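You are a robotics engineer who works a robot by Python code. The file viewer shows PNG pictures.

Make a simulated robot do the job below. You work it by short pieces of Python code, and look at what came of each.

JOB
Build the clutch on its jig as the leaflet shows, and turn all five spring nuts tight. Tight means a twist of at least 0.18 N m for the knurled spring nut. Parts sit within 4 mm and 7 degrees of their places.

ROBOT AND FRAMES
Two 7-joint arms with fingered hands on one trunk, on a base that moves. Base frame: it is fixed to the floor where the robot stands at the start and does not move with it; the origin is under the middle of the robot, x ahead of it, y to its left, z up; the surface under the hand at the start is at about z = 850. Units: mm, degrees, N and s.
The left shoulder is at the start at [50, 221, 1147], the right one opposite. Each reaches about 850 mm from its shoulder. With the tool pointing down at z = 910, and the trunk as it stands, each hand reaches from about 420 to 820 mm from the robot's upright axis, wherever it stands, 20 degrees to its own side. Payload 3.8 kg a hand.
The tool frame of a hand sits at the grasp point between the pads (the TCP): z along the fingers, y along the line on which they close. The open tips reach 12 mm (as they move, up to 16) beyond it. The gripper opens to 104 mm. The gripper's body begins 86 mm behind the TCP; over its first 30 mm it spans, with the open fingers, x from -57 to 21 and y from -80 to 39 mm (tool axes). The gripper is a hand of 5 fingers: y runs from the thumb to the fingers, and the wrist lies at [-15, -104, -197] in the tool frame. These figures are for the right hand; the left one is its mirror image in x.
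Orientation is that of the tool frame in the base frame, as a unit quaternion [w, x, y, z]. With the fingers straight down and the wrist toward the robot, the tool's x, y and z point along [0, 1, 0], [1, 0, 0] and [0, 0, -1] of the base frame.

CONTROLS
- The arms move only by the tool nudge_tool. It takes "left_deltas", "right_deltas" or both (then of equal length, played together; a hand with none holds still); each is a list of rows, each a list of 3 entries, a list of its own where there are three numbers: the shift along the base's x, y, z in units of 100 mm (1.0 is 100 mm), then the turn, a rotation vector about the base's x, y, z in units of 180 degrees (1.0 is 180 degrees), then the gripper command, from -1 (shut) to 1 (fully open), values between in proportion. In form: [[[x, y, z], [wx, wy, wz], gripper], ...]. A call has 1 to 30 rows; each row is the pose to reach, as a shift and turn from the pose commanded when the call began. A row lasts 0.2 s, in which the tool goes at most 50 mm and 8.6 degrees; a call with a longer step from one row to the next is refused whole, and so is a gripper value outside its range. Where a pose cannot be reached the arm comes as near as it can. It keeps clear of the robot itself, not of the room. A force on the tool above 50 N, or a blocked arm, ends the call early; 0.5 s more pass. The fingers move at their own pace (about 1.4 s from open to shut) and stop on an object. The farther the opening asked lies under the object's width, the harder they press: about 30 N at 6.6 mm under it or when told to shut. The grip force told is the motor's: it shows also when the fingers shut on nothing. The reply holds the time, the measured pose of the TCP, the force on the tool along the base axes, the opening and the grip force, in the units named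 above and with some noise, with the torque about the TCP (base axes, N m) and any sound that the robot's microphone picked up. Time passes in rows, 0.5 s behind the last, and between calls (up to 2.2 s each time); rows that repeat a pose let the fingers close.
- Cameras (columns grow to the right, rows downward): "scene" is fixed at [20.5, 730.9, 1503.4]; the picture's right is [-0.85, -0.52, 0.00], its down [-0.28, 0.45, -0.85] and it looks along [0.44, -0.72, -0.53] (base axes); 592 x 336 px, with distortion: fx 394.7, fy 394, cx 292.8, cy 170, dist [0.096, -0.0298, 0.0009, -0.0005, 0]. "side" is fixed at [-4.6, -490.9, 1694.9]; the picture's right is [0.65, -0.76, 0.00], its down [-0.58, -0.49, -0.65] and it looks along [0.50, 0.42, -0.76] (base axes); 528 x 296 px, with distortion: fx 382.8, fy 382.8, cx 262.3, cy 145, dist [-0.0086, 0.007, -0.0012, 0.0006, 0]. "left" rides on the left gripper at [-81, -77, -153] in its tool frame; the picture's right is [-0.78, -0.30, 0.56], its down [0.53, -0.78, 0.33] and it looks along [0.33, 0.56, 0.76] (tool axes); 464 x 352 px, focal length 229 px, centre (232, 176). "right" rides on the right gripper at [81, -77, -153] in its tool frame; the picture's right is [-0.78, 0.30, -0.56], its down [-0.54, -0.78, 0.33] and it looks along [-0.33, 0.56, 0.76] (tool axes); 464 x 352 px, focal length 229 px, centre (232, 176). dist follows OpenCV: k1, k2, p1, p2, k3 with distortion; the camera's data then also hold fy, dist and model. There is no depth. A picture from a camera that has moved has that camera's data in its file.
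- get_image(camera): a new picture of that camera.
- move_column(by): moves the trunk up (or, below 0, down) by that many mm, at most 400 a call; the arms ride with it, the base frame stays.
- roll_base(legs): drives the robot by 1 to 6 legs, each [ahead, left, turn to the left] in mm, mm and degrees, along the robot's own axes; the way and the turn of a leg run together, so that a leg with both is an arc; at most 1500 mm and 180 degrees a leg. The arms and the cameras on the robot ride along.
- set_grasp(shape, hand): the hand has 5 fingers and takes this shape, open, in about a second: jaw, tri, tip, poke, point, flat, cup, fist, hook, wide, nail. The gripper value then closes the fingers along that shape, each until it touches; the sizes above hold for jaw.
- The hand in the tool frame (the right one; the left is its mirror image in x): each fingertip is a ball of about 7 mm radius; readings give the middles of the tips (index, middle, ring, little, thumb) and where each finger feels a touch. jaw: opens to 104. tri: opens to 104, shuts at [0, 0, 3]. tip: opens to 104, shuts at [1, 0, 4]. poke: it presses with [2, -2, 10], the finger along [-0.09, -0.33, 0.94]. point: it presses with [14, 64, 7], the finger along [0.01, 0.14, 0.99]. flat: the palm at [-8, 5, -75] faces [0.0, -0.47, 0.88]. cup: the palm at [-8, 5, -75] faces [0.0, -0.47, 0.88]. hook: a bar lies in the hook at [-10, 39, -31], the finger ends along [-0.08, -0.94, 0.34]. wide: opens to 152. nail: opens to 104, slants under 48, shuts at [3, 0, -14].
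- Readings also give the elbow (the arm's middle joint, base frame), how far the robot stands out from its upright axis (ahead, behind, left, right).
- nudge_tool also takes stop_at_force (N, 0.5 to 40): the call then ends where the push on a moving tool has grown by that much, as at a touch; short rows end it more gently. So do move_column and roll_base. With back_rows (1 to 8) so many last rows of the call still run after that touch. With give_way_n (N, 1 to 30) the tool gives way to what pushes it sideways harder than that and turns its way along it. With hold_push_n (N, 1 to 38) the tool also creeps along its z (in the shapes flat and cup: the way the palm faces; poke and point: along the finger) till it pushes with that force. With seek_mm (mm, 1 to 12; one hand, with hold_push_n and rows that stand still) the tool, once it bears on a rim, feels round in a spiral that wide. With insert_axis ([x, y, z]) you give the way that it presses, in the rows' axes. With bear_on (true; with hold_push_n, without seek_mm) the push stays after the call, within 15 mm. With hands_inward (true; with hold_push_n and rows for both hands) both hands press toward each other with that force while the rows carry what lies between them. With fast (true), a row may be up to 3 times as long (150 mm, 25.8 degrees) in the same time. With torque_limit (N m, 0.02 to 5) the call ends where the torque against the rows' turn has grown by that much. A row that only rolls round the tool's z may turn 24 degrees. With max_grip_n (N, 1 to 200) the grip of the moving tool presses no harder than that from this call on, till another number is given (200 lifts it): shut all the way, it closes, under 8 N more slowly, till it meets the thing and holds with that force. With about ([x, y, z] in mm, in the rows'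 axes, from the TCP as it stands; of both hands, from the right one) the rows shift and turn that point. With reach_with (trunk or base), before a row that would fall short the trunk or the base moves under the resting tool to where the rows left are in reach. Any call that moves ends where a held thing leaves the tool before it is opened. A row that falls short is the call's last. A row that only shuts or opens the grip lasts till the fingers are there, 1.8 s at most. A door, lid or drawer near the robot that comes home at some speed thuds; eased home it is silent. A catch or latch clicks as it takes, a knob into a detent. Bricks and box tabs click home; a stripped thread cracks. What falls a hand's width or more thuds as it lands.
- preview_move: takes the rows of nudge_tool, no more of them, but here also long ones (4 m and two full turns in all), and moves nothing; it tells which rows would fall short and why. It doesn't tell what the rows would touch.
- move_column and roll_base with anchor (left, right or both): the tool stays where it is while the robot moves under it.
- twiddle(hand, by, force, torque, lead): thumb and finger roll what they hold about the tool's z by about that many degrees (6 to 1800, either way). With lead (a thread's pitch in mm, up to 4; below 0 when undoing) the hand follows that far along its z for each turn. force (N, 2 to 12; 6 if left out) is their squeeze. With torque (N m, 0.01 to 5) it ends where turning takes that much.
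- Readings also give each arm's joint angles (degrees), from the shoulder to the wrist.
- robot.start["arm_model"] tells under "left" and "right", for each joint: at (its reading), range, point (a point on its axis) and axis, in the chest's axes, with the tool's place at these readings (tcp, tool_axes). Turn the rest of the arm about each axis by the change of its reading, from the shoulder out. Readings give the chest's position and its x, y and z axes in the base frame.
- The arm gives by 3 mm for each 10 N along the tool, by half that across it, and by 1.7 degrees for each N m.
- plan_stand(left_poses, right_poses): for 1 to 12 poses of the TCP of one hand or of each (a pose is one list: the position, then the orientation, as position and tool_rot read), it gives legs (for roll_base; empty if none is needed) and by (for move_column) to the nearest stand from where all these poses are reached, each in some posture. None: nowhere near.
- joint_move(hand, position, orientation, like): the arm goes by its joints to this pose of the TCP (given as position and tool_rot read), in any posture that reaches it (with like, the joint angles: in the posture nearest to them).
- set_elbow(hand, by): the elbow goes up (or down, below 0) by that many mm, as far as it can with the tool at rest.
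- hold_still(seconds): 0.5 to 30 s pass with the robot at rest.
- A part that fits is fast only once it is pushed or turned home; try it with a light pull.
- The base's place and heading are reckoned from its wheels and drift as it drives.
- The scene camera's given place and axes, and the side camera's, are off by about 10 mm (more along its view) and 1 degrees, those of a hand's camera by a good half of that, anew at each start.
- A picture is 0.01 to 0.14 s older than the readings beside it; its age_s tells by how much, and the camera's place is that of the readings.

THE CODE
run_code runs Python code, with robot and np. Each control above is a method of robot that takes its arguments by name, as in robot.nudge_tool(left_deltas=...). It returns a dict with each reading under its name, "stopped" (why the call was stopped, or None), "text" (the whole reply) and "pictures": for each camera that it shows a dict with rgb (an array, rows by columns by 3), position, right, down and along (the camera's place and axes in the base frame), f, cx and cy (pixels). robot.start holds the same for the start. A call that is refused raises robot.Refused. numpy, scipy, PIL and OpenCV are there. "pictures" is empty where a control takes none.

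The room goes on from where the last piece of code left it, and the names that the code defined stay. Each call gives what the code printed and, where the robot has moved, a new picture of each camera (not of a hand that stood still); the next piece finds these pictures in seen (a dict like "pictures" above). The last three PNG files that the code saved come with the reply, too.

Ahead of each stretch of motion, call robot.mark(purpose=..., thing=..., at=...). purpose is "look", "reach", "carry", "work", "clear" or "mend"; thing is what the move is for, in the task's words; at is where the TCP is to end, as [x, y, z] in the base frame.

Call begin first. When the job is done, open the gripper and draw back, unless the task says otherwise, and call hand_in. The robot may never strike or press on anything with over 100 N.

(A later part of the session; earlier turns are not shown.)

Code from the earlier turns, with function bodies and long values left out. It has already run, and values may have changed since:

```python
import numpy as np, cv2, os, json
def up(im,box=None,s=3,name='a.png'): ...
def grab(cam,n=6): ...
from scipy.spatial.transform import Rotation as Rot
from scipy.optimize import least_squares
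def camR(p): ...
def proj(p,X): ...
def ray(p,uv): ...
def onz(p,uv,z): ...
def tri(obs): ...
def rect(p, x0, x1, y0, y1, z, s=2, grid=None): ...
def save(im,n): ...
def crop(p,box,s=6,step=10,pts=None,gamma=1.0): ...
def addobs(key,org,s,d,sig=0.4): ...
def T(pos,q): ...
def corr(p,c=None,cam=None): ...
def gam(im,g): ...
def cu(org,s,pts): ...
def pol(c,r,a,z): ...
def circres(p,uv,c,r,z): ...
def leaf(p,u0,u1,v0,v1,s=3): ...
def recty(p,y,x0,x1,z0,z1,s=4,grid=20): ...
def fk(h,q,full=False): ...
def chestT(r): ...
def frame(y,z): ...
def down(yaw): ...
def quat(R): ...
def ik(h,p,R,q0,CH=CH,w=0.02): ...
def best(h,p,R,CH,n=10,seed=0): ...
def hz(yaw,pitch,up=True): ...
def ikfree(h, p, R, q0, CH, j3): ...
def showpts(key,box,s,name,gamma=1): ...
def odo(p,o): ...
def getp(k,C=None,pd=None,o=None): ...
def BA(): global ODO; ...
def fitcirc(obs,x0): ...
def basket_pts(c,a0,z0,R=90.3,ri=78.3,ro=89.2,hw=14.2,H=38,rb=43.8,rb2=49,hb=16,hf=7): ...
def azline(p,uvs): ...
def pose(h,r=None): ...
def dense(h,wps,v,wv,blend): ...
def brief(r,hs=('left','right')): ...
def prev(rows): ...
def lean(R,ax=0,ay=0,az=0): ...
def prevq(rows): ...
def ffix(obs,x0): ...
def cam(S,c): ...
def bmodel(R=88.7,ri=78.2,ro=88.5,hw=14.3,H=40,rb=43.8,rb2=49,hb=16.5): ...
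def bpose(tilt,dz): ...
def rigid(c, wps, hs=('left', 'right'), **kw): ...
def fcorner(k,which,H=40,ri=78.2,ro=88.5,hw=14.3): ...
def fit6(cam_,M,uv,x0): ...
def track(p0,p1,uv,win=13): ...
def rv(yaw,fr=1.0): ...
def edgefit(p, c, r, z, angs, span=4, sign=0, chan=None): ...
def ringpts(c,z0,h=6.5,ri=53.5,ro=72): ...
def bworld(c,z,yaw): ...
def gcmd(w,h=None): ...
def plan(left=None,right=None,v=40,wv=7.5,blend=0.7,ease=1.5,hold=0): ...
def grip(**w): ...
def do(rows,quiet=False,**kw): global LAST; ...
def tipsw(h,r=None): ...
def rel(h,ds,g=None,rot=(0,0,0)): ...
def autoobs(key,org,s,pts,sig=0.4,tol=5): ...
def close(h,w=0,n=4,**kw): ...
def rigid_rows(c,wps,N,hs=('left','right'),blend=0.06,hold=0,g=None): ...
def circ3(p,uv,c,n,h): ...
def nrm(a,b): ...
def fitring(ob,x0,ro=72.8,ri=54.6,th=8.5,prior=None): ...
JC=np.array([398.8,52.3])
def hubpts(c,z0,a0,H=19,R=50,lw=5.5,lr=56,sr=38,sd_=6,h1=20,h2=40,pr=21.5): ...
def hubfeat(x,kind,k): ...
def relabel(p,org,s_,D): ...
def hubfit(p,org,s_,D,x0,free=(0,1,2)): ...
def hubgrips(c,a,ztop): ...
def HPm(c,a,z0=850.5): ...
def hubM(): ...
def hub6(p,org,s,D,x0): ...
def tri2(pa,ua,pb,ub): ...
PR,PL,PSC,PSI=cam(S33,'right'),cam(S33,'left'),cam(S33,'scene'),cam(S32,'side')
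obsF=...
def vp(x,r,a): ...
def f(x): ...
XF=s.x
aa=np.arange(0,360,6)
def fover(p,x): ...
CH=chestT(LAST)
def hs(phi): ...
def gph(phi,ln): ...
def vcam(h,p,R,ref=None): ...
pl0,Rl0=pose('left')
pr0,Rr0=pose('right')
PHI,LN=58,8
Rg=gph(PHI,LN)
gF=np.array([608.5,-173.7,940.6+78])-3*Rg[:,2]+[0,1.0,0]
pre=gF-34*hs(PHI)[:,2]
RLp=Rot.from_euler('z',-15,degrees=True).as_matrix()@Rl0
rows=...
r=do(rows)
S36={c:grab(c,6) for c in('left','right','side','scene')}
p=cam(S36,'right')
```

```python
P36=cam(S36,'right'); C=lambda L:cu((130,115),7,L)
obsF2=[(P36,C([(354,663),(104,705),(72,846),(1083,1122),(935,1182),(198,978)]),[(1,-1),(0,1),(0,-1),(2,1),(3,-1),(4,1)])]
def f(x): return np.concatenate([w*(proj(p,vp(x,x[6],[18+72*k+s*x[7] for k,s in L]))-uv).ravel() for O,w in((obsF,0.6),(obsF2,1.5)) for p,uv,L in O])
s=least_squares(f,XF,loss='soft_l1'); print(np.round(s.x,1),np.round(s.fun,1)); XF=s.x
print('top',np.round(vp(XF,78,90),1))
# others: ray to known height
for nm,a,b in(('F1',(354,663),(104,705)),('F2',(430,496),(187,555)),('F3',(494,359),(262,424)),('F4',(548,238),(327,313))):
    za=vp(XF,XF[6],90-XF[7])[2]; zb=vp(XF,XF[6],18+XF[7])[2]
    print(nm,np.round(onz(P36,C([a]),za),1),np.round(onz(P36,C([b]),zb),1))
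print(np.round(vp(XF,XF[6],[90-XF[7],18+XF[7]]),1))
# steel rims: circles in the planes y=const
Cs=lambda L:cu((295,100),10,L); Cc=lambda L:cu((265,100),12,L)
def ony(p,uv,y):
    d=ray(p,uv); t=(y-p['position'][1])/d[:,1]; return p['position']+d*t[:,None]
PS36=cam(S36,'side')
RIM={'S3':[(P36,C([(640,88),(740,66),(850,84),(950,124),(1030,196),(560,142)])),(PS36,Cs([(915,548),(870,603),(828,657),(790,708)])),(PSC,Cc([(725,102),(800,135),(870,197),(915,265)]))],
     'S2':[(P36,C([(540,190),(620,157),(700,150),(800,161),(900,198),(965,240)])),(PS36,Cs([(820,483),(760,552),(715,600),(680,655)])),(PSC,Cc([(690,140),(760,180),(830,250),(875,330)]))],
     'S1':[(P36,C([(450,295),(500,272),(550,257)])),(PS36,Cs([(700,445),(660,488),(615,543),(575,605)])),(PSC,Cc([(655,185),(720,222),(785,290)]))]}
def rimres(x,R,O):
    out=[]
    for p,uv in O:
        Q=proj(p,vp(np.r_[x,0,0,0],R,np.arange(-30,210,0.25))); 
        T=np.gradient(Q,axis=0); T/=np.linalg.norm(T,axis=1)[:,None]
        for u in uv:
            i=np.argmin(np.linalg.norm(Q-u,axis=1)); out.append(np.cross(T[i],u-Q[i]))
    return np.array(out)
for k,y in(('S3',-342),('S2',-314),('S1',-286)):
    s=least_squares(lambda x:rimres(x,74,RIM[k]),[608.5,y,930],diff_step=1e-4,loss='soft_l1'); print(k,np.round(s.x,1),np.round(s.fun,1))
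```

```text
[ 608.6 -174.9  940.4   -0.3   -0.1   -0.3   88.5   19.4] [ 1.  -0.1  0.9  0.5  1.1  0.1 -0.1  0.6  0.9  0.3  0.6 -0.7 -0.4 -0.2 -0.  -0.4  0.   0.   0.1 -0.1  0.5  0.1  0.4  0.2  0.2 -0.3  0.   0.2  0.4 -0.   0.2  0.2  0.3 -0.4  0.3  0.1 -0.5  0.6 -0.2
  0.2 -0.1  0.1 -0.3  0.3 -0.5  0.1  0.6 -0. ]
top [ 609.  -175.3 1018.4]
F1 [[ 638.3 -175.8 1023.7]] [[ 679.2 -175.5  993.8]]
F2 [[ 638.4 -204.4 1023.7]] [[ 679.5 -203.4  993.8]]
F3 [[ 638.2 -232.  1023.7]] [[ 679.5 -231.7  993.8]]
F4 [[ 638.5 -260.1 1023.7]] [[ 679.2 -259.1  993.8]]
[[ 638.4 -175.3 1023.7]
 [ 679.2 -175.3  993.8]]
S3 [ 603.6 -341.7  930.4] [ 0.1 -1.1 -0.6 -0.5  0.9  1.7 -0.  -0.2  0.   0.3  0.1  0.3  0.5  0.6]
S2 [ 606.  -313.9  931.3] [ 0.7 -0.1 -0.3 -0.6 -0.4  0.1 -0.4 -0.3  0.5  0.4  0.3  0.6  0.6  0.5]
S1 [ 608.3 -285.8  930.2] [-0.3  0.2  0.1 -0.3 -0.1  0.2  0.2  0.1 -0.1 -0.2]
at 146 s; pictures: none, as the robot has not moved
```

```python
gF=np.array([609,-174.6,1018.6])-3.5*Rg[:,2]
robot.mark(purpose='reach',thing='first friction plate',at=gF.tolist())
p0=pose('right')[0]; mid=gF-20*hs(PHI)[:,2]
rows=plan(right=[(mid,Rg,11,12),(gF,Rg,11,10)],ease=1)
r=do(rows,stop_at_force=4); print(gF, r['right_fingertips'], np.round(tipsw('right')[[0,4]],1))
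S37={c:grab(c,4) for c in('right',)}
p=cam(S37,'right'); save(crop(p,(130,115,330,295),6,20,gamma=0.8),'a.png')
```

```text
t 147.5 stopped: None
  right [ 607.  -173.1 1022.1] z [ 0.53 -0.14 -0.84] y [-0.08 -0.99  0.11] F [-0.3, -1.3, -0.5] M [0.01, 0.0, 0.0] w 11.9 gf 0.1 q [ 100   12  -91   56   40 -104  141]
  > right joints allow a turn about the tool's z of: [30.0, -130.0]
[ 607.16 -174.11 1021.54] [[1.2, 13.4, 4.0], [-9.5, -4.2, -46.8], [-24.7, -6.8, -56.2], [-36.2, -7.9, -61.2], [0.6, -13.8, 3.1]] [[ 609.1 -186.9 1020.9]
 [ 610.2 -159.9 1018.2]]
at 147 s; pictures: scene, right, side, a.png
```

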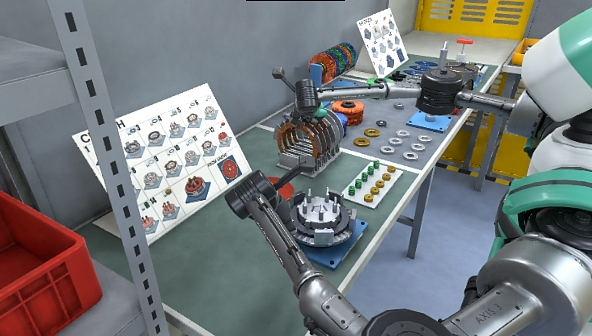

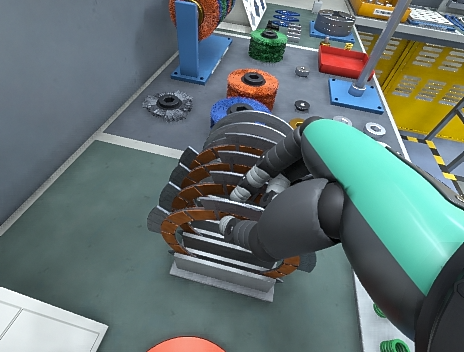

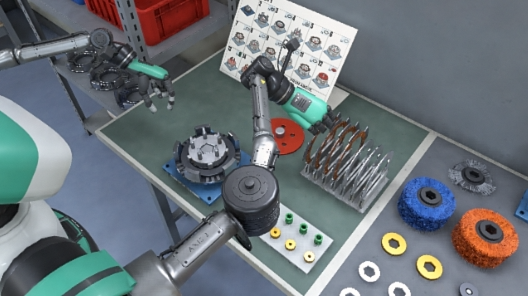

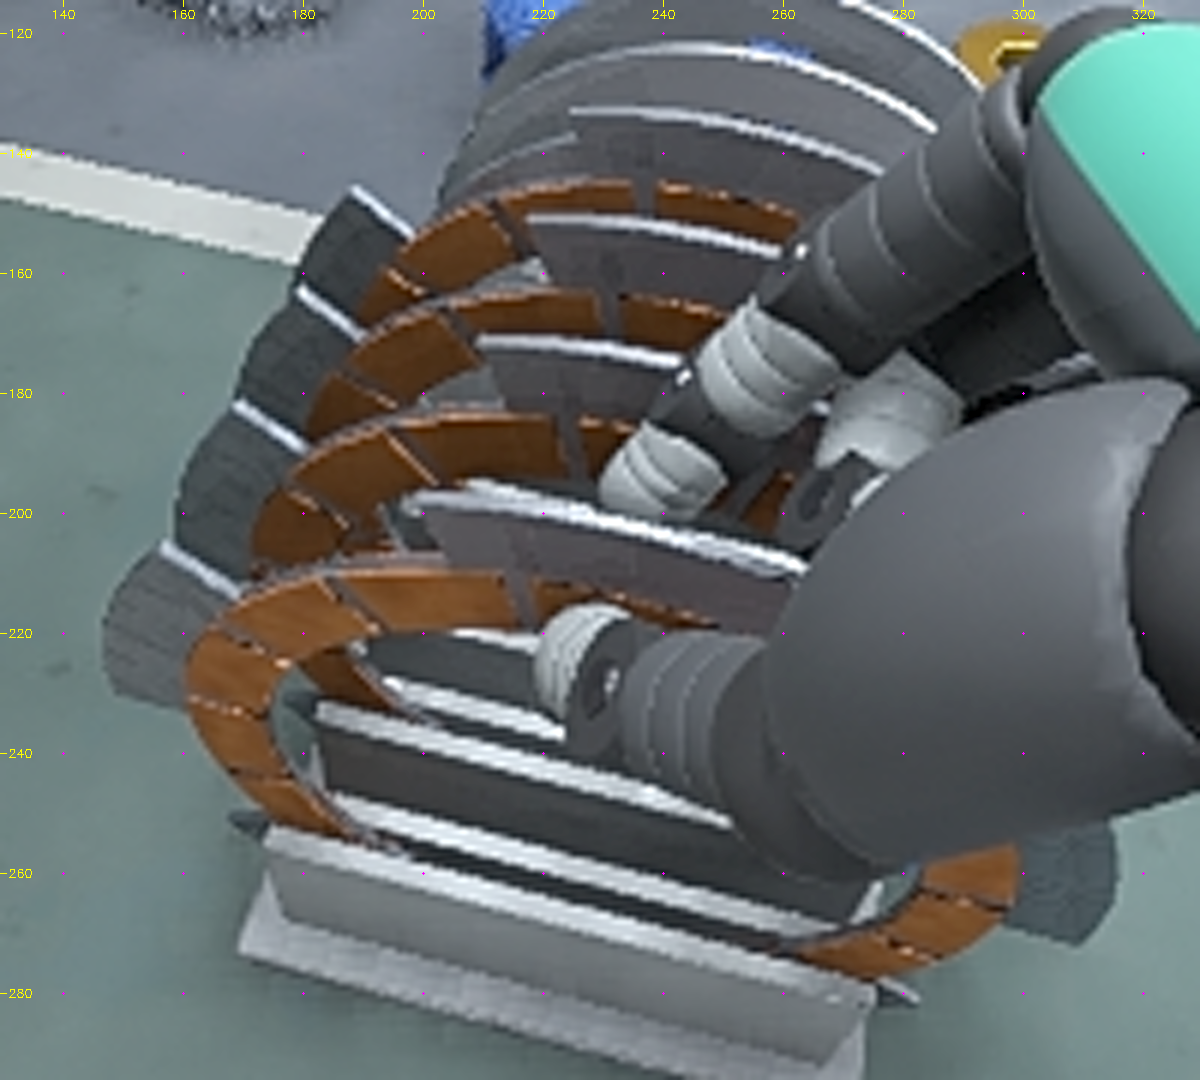

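```python
r=do(rel('right',[[0,-1,-1]]*3,g=0)); print(r['right_fingertips'])
if r['right_grasp_force']>25 and r['right_width']>0.3 or '-' not in str(r['right_touch'][0]):
    p0,R0=pose('right')
    robot.mark(purpose='carry',thing='first friction plate',at=(p0+[0,0,55]).tolist())
    r=do(plan(right=[(p0+[0,0,55],None,0,16)],ease=1)); print(r['right_fingertips'], r.get('right_mean force'))
S38={c:grab(c,4) for c in('right','side','scene')}
p=cam(S38,'right'); save(crop(p,(130,115,330,295),6,20,gamma=0.8),'a.png')
```

```text
t 148.5 stopped: None
  right [ 606.6 -175.4 1020.8] z [ 0.53 -0.14 -0.84] y [-0.08 -0.99  0.11] F [-0.7, 0.4, -0.3] M [0.05, 0.0, 0.0] w 0.4 gf 30.4 q [ 100   12  -91   56   40 -104  141]
  > left_mean force: [-0.22, -0.07, 0.06]
  > right_mean force: [-0.03, 0.28, -0.05]
  > right_touch: [[2.3, 1.8, 2.9], -, -, -, [0.2, -1.3, 3.4]]
  > right joints allow a turn about the tool's z of: [30.0, -130.0]
[[2.0, 6.0, 4.1], [-9.8, -3.1, -49.6], [-25.3, -7.1, -58.3], [-36.3, -8.8, -63.7], [0.5, -6.5, 1.6]]
t 150.1 stopped: None
  right [ 606.8 -175.4 1074.7] z [ 0.53 -0.14 -0.84] y [-0.08 -0.99  0.11] F [-0.6, -0.1, -0.1] M [-0.02, -0.02, 0.0] w 0.3 gf 29.6 q [ 106   11  -90   54   42 -105  137]
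  > right_touch: [[0.8, 2.0, 3.3], -, -, -, [0.2, -0.7, 1.9]]
  > right joints allow a turn about the tool's z of: [20.0, -130.0]
[[2.0, 6.0, 4.1], [-8.8, -1.6, -59.3], [-25.1, -5.1, -65.7], [-37.1, -5.1, -70.1], [-0.9, -5.4, 1.6]] None
at 150 s; pictures: scene, right, side, a.png
```

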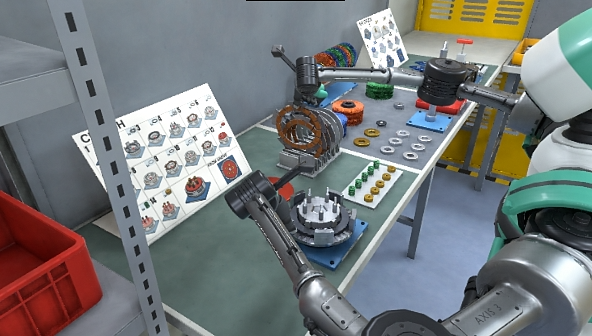

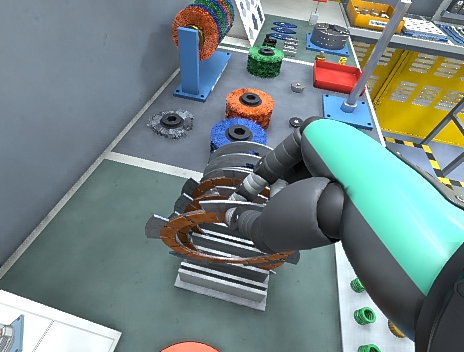

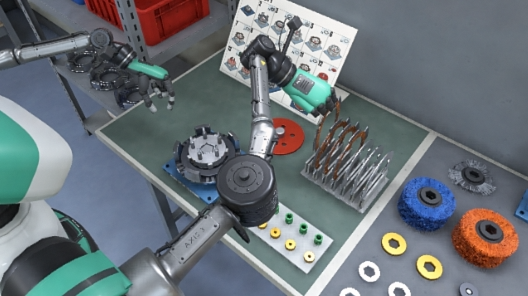

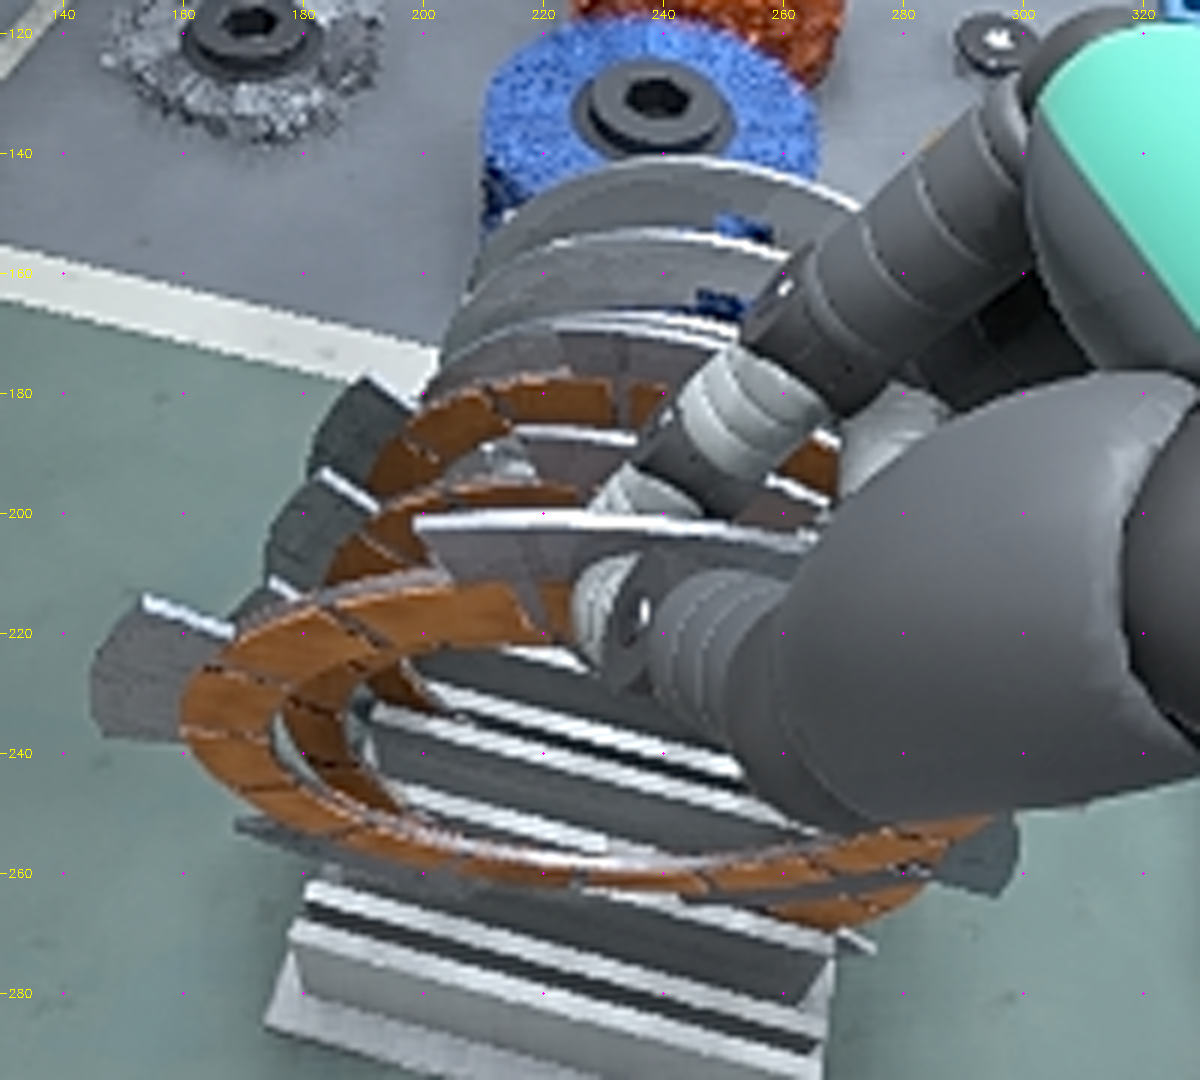

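```python
def prm(c,R): return np.r_[c,Rot.from_matrix(R).as_rotvec()]
def pw(x,r,a,h=0):
    # plate frame: x toward the held tab, z = normal on the thumb's side
    a=np.radians(np.atleast_1d(np.asarray(a,float))); M=np.stack([r*np.cos(a),r*np.sin(a),h+0*a],-1); return Rot.from_rotvec(x[3:6]).apply(M)+x[:3]
def curveres(p,Q3,uv):
    Q=proj(p,Q3); T=np.gradient(Q,axis=0); T/=np.linalg.norm(T,axis=1)[:,None]+1e-12
    i=np.argmin(np.linalg.norm(Q[None]-uv[:,None],axis=2),axis=1); d=uv-Q[i]; return T[i,0]*d[:,1]-T[i,1]*d[:,0]
AA=np.arange(0,360,0.5)
FR=dict(ri=57.5,ro=74,rt=88.4,hw=19.4,t=1.5)
def platefit(obs,x0,feat,prior=None):
    # obs: (cam, kind, uv); kind 'c' corners of feat (N x 3, plate frame), or (r,h) a circle
    lab=[]
    for p,kind,uv in obs:
        if isinstance(kind,str):
            P=proj(p,Rot.from_rotvec(x0[3:6]).apply(feat)+x0[:3]); lab.append(np.argmin(np.linalg.norm(P[None]-uv[:,None],axis=2),axis=1))
        else: lab.append(None)
    def f(x):
        o=[]
        for (p,kind,uv),l in zip(obs,lab):
            if l is not None: o.append((proj(p,Rot.from_rotvec(x[3:6]).apply(feat[l])+x[:3])-uv).ravel())
            else: o.append(curveres(p,pw(x,kind[0],AA,kind[1]),uv))
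        if prior is not None: o.append(prior(x))
        return np.concatenate(o)
    s=least_squares(f,x0,loss='soft_l1',x_scale=[1,1,1,.01,.01,.01]); return s.x,np.round(s.fun,1)
FC=pw(np.zeros(6),FR['rt'],[72*k+s*FR['hw'] for k in range(5) for s in(-1,1)])
def fov(p,x): return proj(p,np.vstack([pw(x,FR['ri'],aa,1.5),pw(x,FR['ro'],aa,1.5)]+[pw(x,FR['rt'],72*k+np.linspace(-FR['hw'],FR['hw'],5)) for k in range(5)]))
def desc(x):
    R=Rot.from_rotvec(x[3:6]).as_matrix(); n=R[:,2]; u=R[:,0]; ya=np.degrees(np.arctan2(u[1],u[0]))%360
    return f"c {np.round(x[:3],1)} rel {np.round(x[:2]-JC,1)} yaw {ya:.1f} droop {np.degrees(np.arcsin(u[2])):.1f} roll {np.degrees(np.arcsin(R[2,1])):.1f} n {np.round(n,2)}"
def intool(x,h='right'):
    p,R=pose(h); return R.T@(x[:3]-p),R.T@Rot.from_rotvec(x[3:6]).as_matrix()
def fromtool(T,h='right'):
    p,R=pose(h); return prm(p+R@T[0],R@T[1])
p=cam(S38,'right'); C=lambda L:cu((130,115),6,L)
x0=prm([609,-175,995],np.c_[[0,0,1],[1,0,0],[0,1,0]])
obs=[(p,'c',C([(416,522),(146,602),(102,736),(238,824)])),(p,(74,1.5),C([(230,645),(180,710),(215,778),(330,838),(500,878),(640,892),(860,868),(980,825)])),(p,(57.5,1.5),C([(400,645),(290,690),(272,735),(300,780),(400,833),(560,866),(700,870),(850,845)]))]
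x,res=platefit(obs,x0,FC); print(desc(x),res); TP=intool(x); print(np.round(TP[0],1),np.round(TP[1],3))
pp,RR=pose('right'); Rp=Rot.from_rotvec(x[3:]).as_matrix(); print('tips in plate',np.round((tipsw('right')[[0,4]]-x[:3])@Rp,1))
save(crop(p,(130,115,330,295),6,20,gamma=0.8,pts=fov(p,x)),'a.png')
q=cam(S38,'scene'); save(crop(q,(260,90,360,185),10,20,gamma=0.8,pts=fov(q,x)),'b.png')
q=cam(S38,'side'); save(crop(q,(290,80,400,200),8,20,gamma=0.8,pts=fov(q,x)),'c.png')
```

```text
c [ 609.2 -184.2  998. ] rel [ 210.4 -236.5] yaw 90.1 droop 85.7 roll -0.8 n [-0.18  0.98 -0.07] [-0.1 -0.  -0.2 -0.2  0.9 -0.5 -0.4  0.1 -0.5 -0.5 -0.2 -0.4 -0.3  0.2 -0.6 -0.2  0.5  1.1  0.4 -0.1  0.1  0.2  0.4  0.9]
[-38.8  -0.2  66.8] [[ 0.53  0.82 -0.2 ]
 [ 0.04 -0.26 -0.96]
 [-0.85  0.5  -0.17]]
tips in plate [[75.   0.4 -3.4]
 [75.1 -0.3  8.6]]
at 150 s; pictures: a.png, b.png, c.png
```

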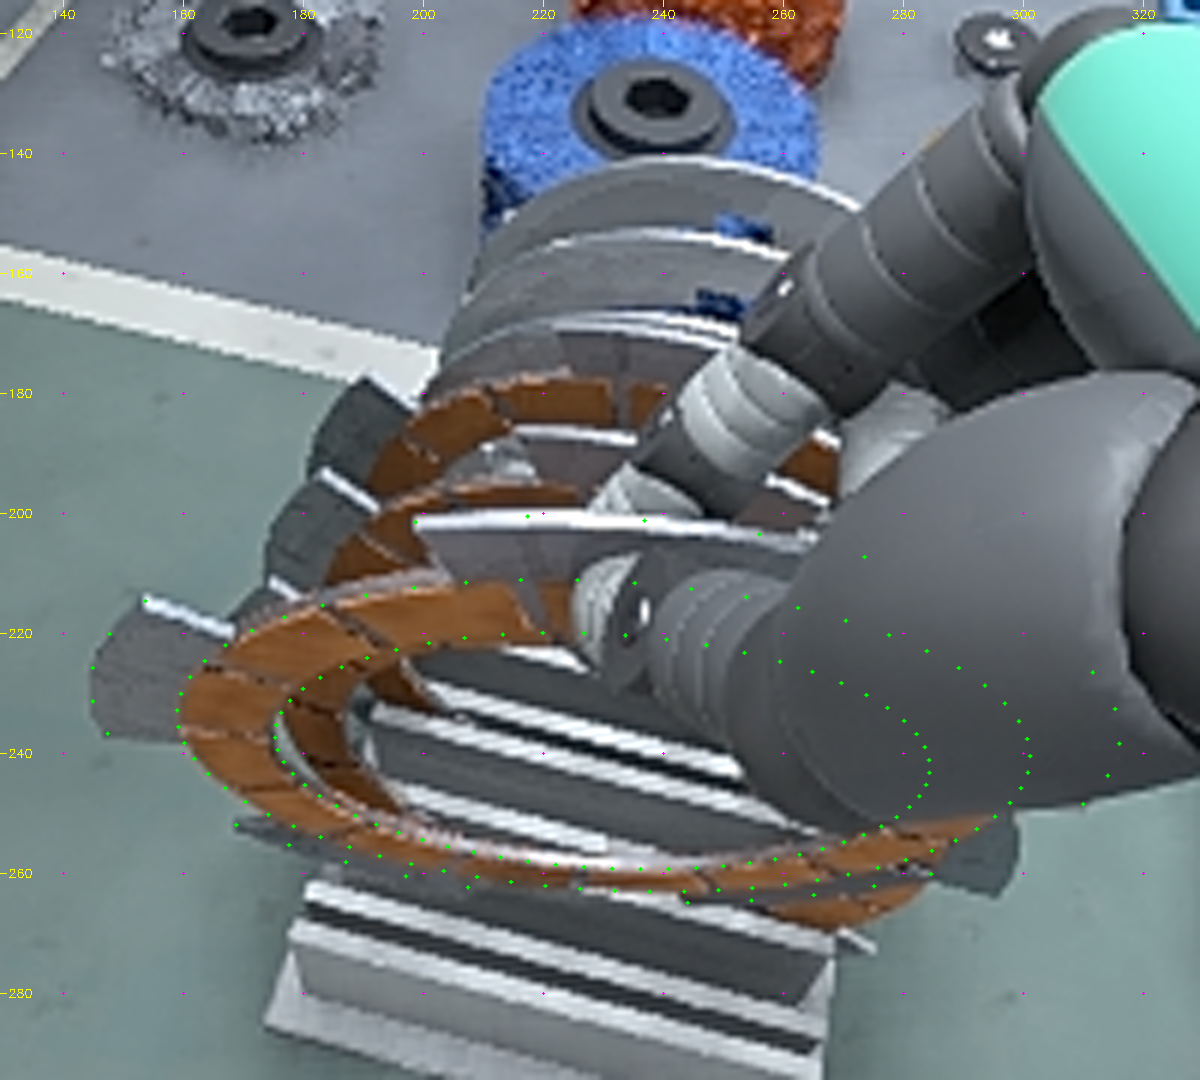

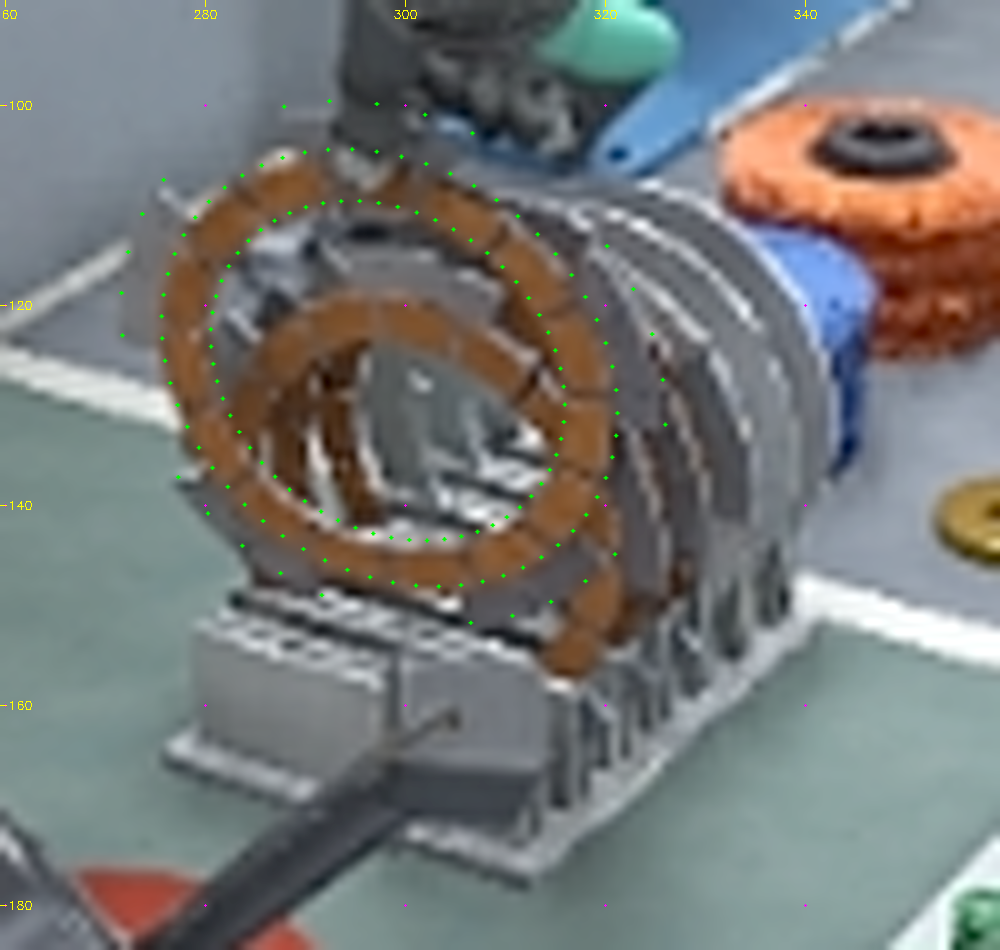

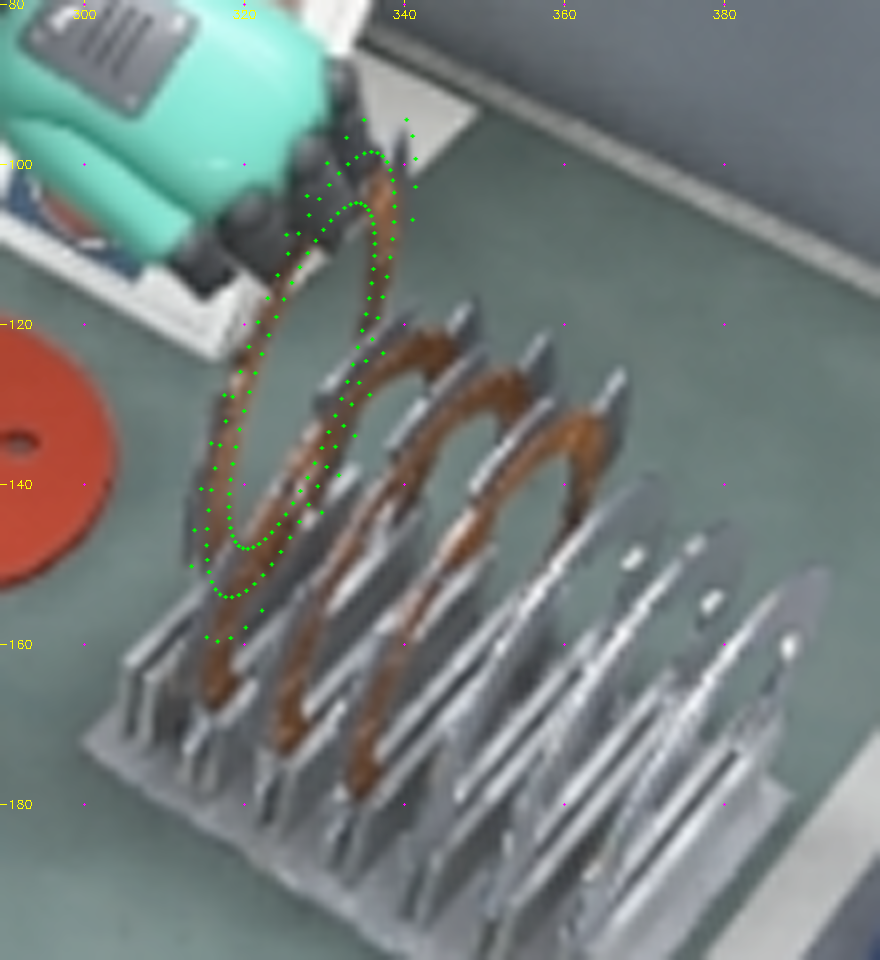

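```python
def plateR(yaw=306,droop=0,roll=0):
    return (Rot.from_euler('z',yaw,degrees=True)*Rot.from_euler('y',-droop,degrees=True)*Rot.from_euler('x',roll,degrees=True)).as_matrix()
def handfor(c,Rp,T):
    R=Rp@T[1].T; return np.array(c,float)-R@T[0],R
def mixR(A,B,t): return Rot.from_rotvec(t*Rot.from_matrix(B@A.T).as_rotvec()).as_matrix()@A
def rowposes(rows,h='right'):
    p0,R0=pose(h); return [(p0+100*np.array(r[0]),Rot.from_rotvec(np.pi*np.array(r[1])).as_matrix()@R0) for r in rows[h+'_deltas']]
RACK={'F2':(608.6,-203.5,940.4,88.5),'F3':(608.6,-231.5,940.4,88.5),'F4':(608.6,-259.5,940.4,88.5),'S1':(608,-286.5,930.5,74),'S2':(607,-314.5,930.5,74),'S3':(605,-342.5,930.5,74)}
def clear(X,skip=()):
    X=np.atleast_2d(X); d={}
    for k,(x,y,z,r) in RACK.items():
        if k in skip: continue
        d[k]=np.hypot(np.maximum(np.hypot(X[:,0]-x,X[:,2]-z)-r,0),np.maximum(abs(X[:,1]-y)-1.5,0))
    box=lambda lo,hi: np.linalg.norm(np.maximum(np.maximum(np.array(lo)-X,X-np.array(hi)),0),axis=1)
    d['rack']=box((540,-352,800),(678,-166,899)); d['tray']=box((335,-340,800),(414,-125,884))
    rr=np.hypot(X[:,0]-JC[0],X[:,1]-JC[1]); d['basket']=np.hypot(np.maximum(rr-90,0),np.maximum(X[:,2]-931,0)); d['studs']=np.hypot(np.maximum(rr-43,0),np.maximum(X[:,2]-971,0))
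    d['bench']=X[:,2]-861; d['leaflet']=721-X[:,0]
    return d
HAND=np.array([[81,-77,-153,28],[50,-85,-160,15],[-15,-104,-197,48],[-15,-60,-140,40],[-10,10,-90,30],[-38,10,-90,22],[0,31,-28,9],[5,30,-75,12],[-10,20,-30,9],[-27,18,-40,9],[-42,15,-50,9],[8,-35,-50,14],[5,-45,-90,22]],float)
def check(rows,T=None,ro=88,h='right',skip=(),dr=(0,20),show=True):
    worst={}
    for i,(p,R) in enumerate(rowposes(rows,h)):
        H=HAND[:,:3]*([1,1,1] if h=='right' else [-1,1,1])
        for k,v in clear(H@R.T+p,skip).items():
            v=v-HAND[:,3]; j=int(np.argmin(v))
            if v[j]<worst.get(('hand',k),(30,))[0]: worst[('hand',k)]=(round(v[j]),i,j)
        if T is not None:
            X=pw(prm(p+R@T[0],R@T[1]),ro,np.arange(0,360,10)); u=R@T[0]; u=u/np.linalg.norm(u); ax=np.cross(u,[0,0,-1.])
            for d_ in dr:
                Y=Rot.from_rotvec(ax*np.radians(d_)).apply(X-p)+p
                for k,v in clear(Y,skip).items():
                    if v.min()<worst.get(('plate',k),(30,))[0]: worst[('plate',k)]=(round(v.min()),i,d_)
    if show: print(worst)
    return worst
p0,R0=pose('right'); ph,Rh=handfor([*JC,1025],plateR(306,0),TP); print(np.round(ph),np.round(Rh,2), np.round(best('right',ph,Rh,CH,6)[1]))
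rows=plan(right=[((588,-150,1080),mixR(R0,Rh,0.2)),((525,-85,1065),mixR(R0,Rh,0.68)),(ph,Rh)],v=30,wv=6.5,blend=1.2,ease=2)
check(rows,TP); prevq(rows)
```

```text
[ 443.  -11. 1028.] [[ 0.98 -0.19 -0.09]
 [ 0.06 -0.18  0.98]
 [-0.2  -0.97 -0.17]] [  67.   23.  -36.   79.   93. -100.  137.]
{('plate', 'F2'): (5, 0, 0), ('plate', 'rack'): (11, 0, 0), ('plate', 'leaflet'): (28, 0, 0), ('plate', 'basket'): (8, 10, 20), ('plate', 'studs'): (0, 12, 20)}
[17] ['every row is in reach']
at 150 s; pictures: scene, side
```

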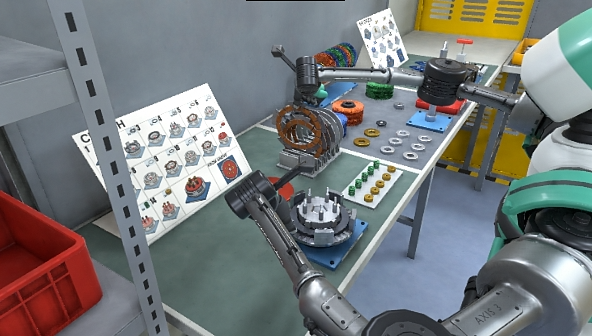

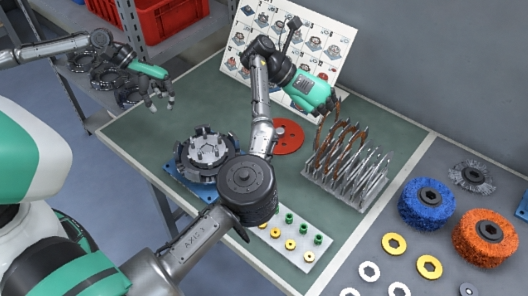

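```python
ph,Rh=handfor([*JC,1030],plateR(306,0),TP)
rows=plan(right=[((590,-152,1085),mixR(R0,Rh,0.25)),((535,-100,1075),mixR(R0,Rh,0.8)),((475,-42,1052),Rh),(ph,Rh,None,20)],v=30,wv=6.5,blend=1.2,ease=2)
w=check(rows,TP); prevq(rows)
robot.mark(purpose='carry',thing='first friction plate',at=ph.tolist())
r=do(rows); print(r['right_fingertips'],r['right_elbow'])
S39={c:grab(c,4) for c in('right','left','side','scene')}
x=fromtool(TP); print(desc(x))
p=cam(S39,'right'); save(crop(p,(100,140,340,330),5,20,gamma=0.8,pts=fov(p,x)),'a.png')
q=cam(S39,'left'); save(crop(q,(200,0,440,220),5,20,gamma=0.8,pts=fov(q,x)),'b.png')
```

```text
{('plate', 'F2'): (4, 0, 0), ('plate', 'rack'): (11, 0, 20), ('plate', 'leaflet'): (27, 0, 0), ('plate', 'studs'): (7, 13, 20)}
[20] ['every row is in reach']
t 154.6 stopped: None
  right [ 443.3  -10.8 1034.8] z [-0.09  0.98 -0.17] y [-0.19 -0.19 -0.96] F [0.8, 0.9, -1.7] M [-0.06, -0.04, 0.02] w 0.4 gf 30.3 q [ 74  29 -47  79 102 -94 137]
  > right_touch: [[0.7, 2.4, 3.4], -, -, -, [0.1, -0.7, 1.7]]
  > right joints allow a turn about the tool's z of: [70.0, -240.0]
[[1.5, 4.9, 4.2], [-8.8, -1.6, -59.3], [-25.1, -4.2, -66.3], [-36.9, -5.7, -71.0], [-1.8, -4.6, 2.0]] [202.2, -341.8, 1053.8]
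c [ 399.1   52.4 1031.3] rel [0.3 0.1] yaw 306.2 droop 0.0 roll -0.2 n [0. 0. 1.]
at 155 s; pictures: scene, right, side, a.png, b.png
```

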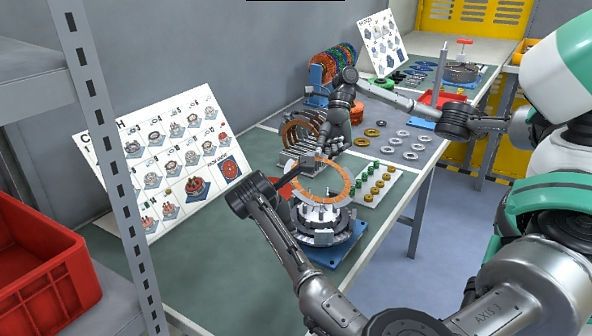

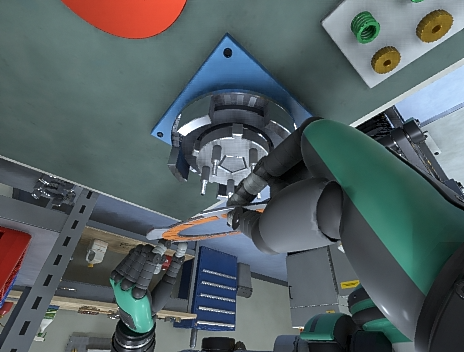

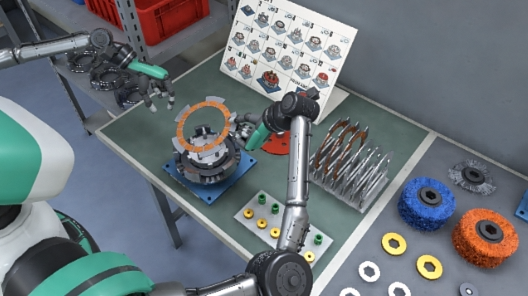

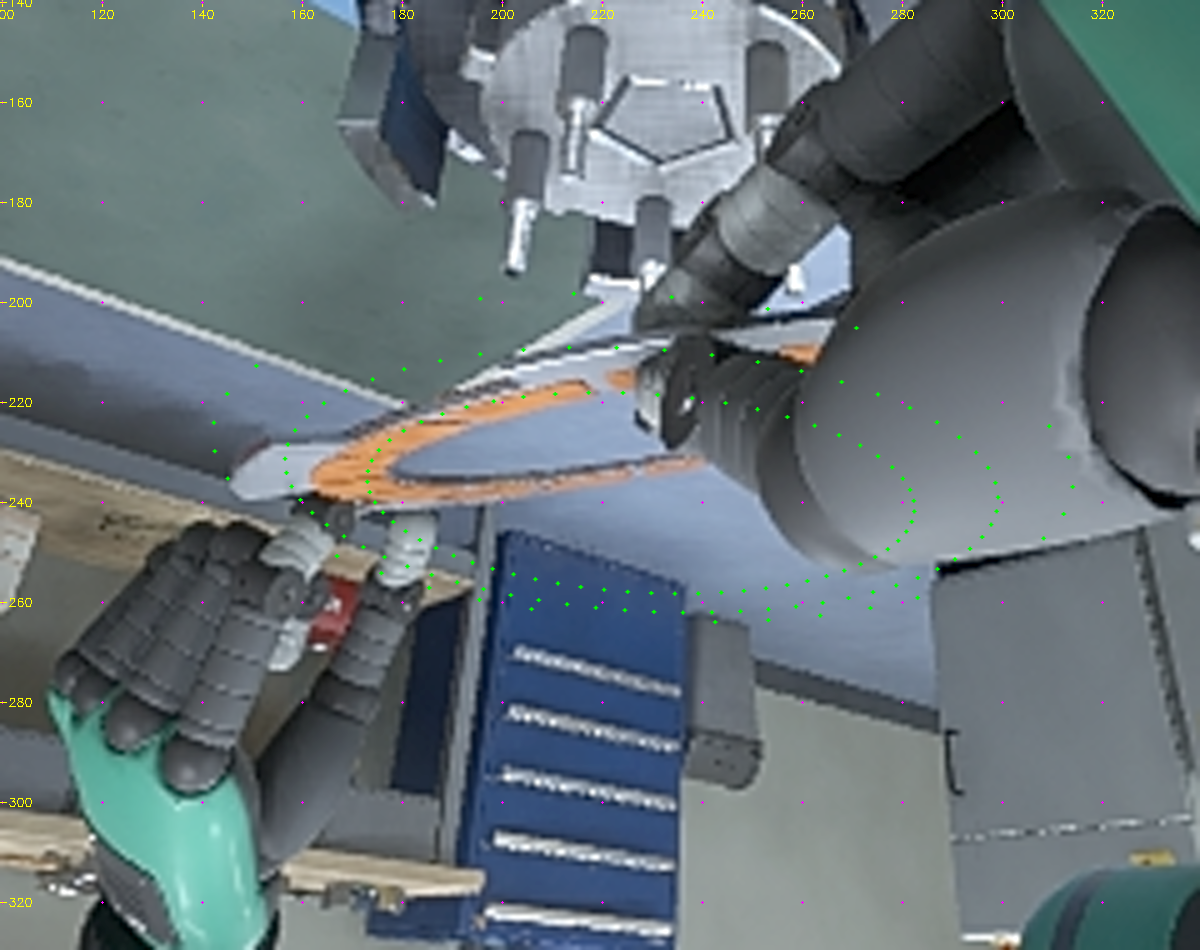

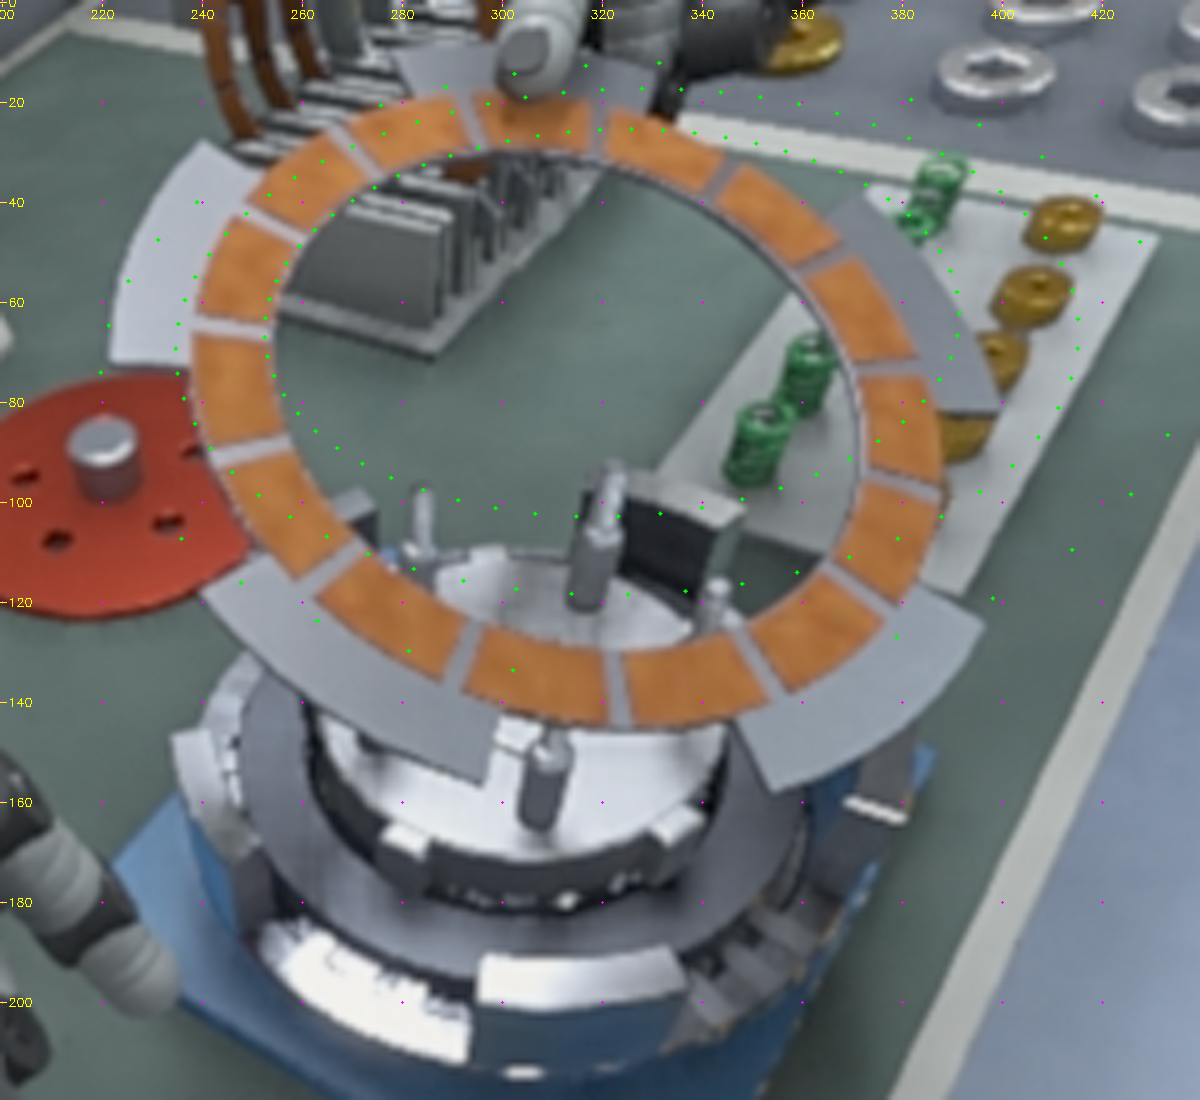

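```python
q=cam(S39,'left'); p=cam(S39,'right'); CL=lambda L:cu((200,0),5,L); CR=lambda L:cu((100,140),5,L)
x0=prm([402,45,1008],plateR(306,16,-8))
obs=[(q,'c',CL([(205,142),(111,360),(202,595),(485,785),(773,791),(985,625),(997,411),(857,197),(657,68),(393,55)])),
     (q,(57.5,1.5),CL([(272,350),(835,560),(735,625),(600,648),(470,618),(355,545),(290,440),(866,440)]))]
x,res=platefit(obs,x0,FC); print(desc(x),res)
obs2=obs+[(p,(57.5,1.5),CR([(388,472),(480,425),(580,396)])),(p,(74,1.5),CR([(312,480),(400,502),(560,490),(690,468)]))]
x2,res=platefit(obs2,x,FC); print(desc(x2),res)
Rp=Rot.from_rotvec(x2[3:]).as_matrix(); print('tips in plate',np.round((tipsw('right')[[0,4]]-x2[:3])@Rp,1))
# hub in left camera (S36)
q6=cam(S36,'left')
D=dict(tip=[(420,236),(608,226),(715,339),(561,442),(377,367)],pent=[(455,401),(557,396),(599,457),(436,470)])
print(hub6(q6,(200,50),5,D,[399,52,928,0,0,-18]))
def hubov(p,c=JC,z=928,yaw=-18):
    return proj(p,np.vstack([pol(c,37.6,yaw+72*np.arange(5),z+42),pol(c,21.3,yaw+72*np.arange(5),z),pol(c,50,aa,z)]+[pol(c,r_,[54+72*k+s*14.3 for k in range(5) for s in(-1,1)],930.5) for r_ in(78.2,88.5)]+[pol(c,56.3,[18+72*k+s*6.1 for k in range(5) for s in(-1,1)],z)]))
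save(crop(q6,(220,80,400,230),7,20,pts=hubov(q6)),'a.png')
save(crop(p,(140,70,320,260),6,20,gamma=0.8,pts=np.vstack([hubov(p),fov(p,x2)])),'b.png')
save(crop(q,(200,0,440,220),5,20,gamma=0.8,pts=fov(q,x2)),'c.png')
```

```text
c [ 400.6   50.3 1014. ] rel [ 1.8 -2. ] yaw 305.6 droop 14.8 roll 12.9 n [-0.33  0.07  0.94] [-0.7  0.3 -0.2  1.  -0.5  0.2  0.   0.6 -0.3  0.8 -0.2  0.4  1.   0.9  0.7 -0.9 -0.3  1.2 -0.6 -0.6  0.8  1.8  0.1  0.9  1.5  2.4  1.   0.4]
c [ 400.4   50.7 1014.3] rel [ 1.6 -1.6] yaw 305.6 droop 14.6 roll 12.9 n [-0.33  0.07  0.94] [-0.7  0.4 -0.3  0.9 -0.7  0.1  0.   0.5 -0.1  0.9  0.2  0.5  1.3  1.   0.8 -0.8 -0.2  1.3 -0.6 -0.5  0.7  1.6  0.1  1.   1.6  2.4  1.   0.2 -1.2 -0.9 -0.  -2.1  0.7  0.9  0.7]
tips in plate [[73.7  0.2 -4.1]
 [76.1  1.2  5.9]]
(array([398.29,  51.85, 926.82,   1.87,   0.98, -18.52]), array([ 0.2,  1.2,  0.6, -0.3, -0.2,  0.2,  0.1, -0.4, -0.1, -0.1, -0.2, -0.3, -0.5, -0.8,  0.8,  0.4, -0.7,  0. ]))
at 155 s; pictures: a.png, b.png, c.png
```

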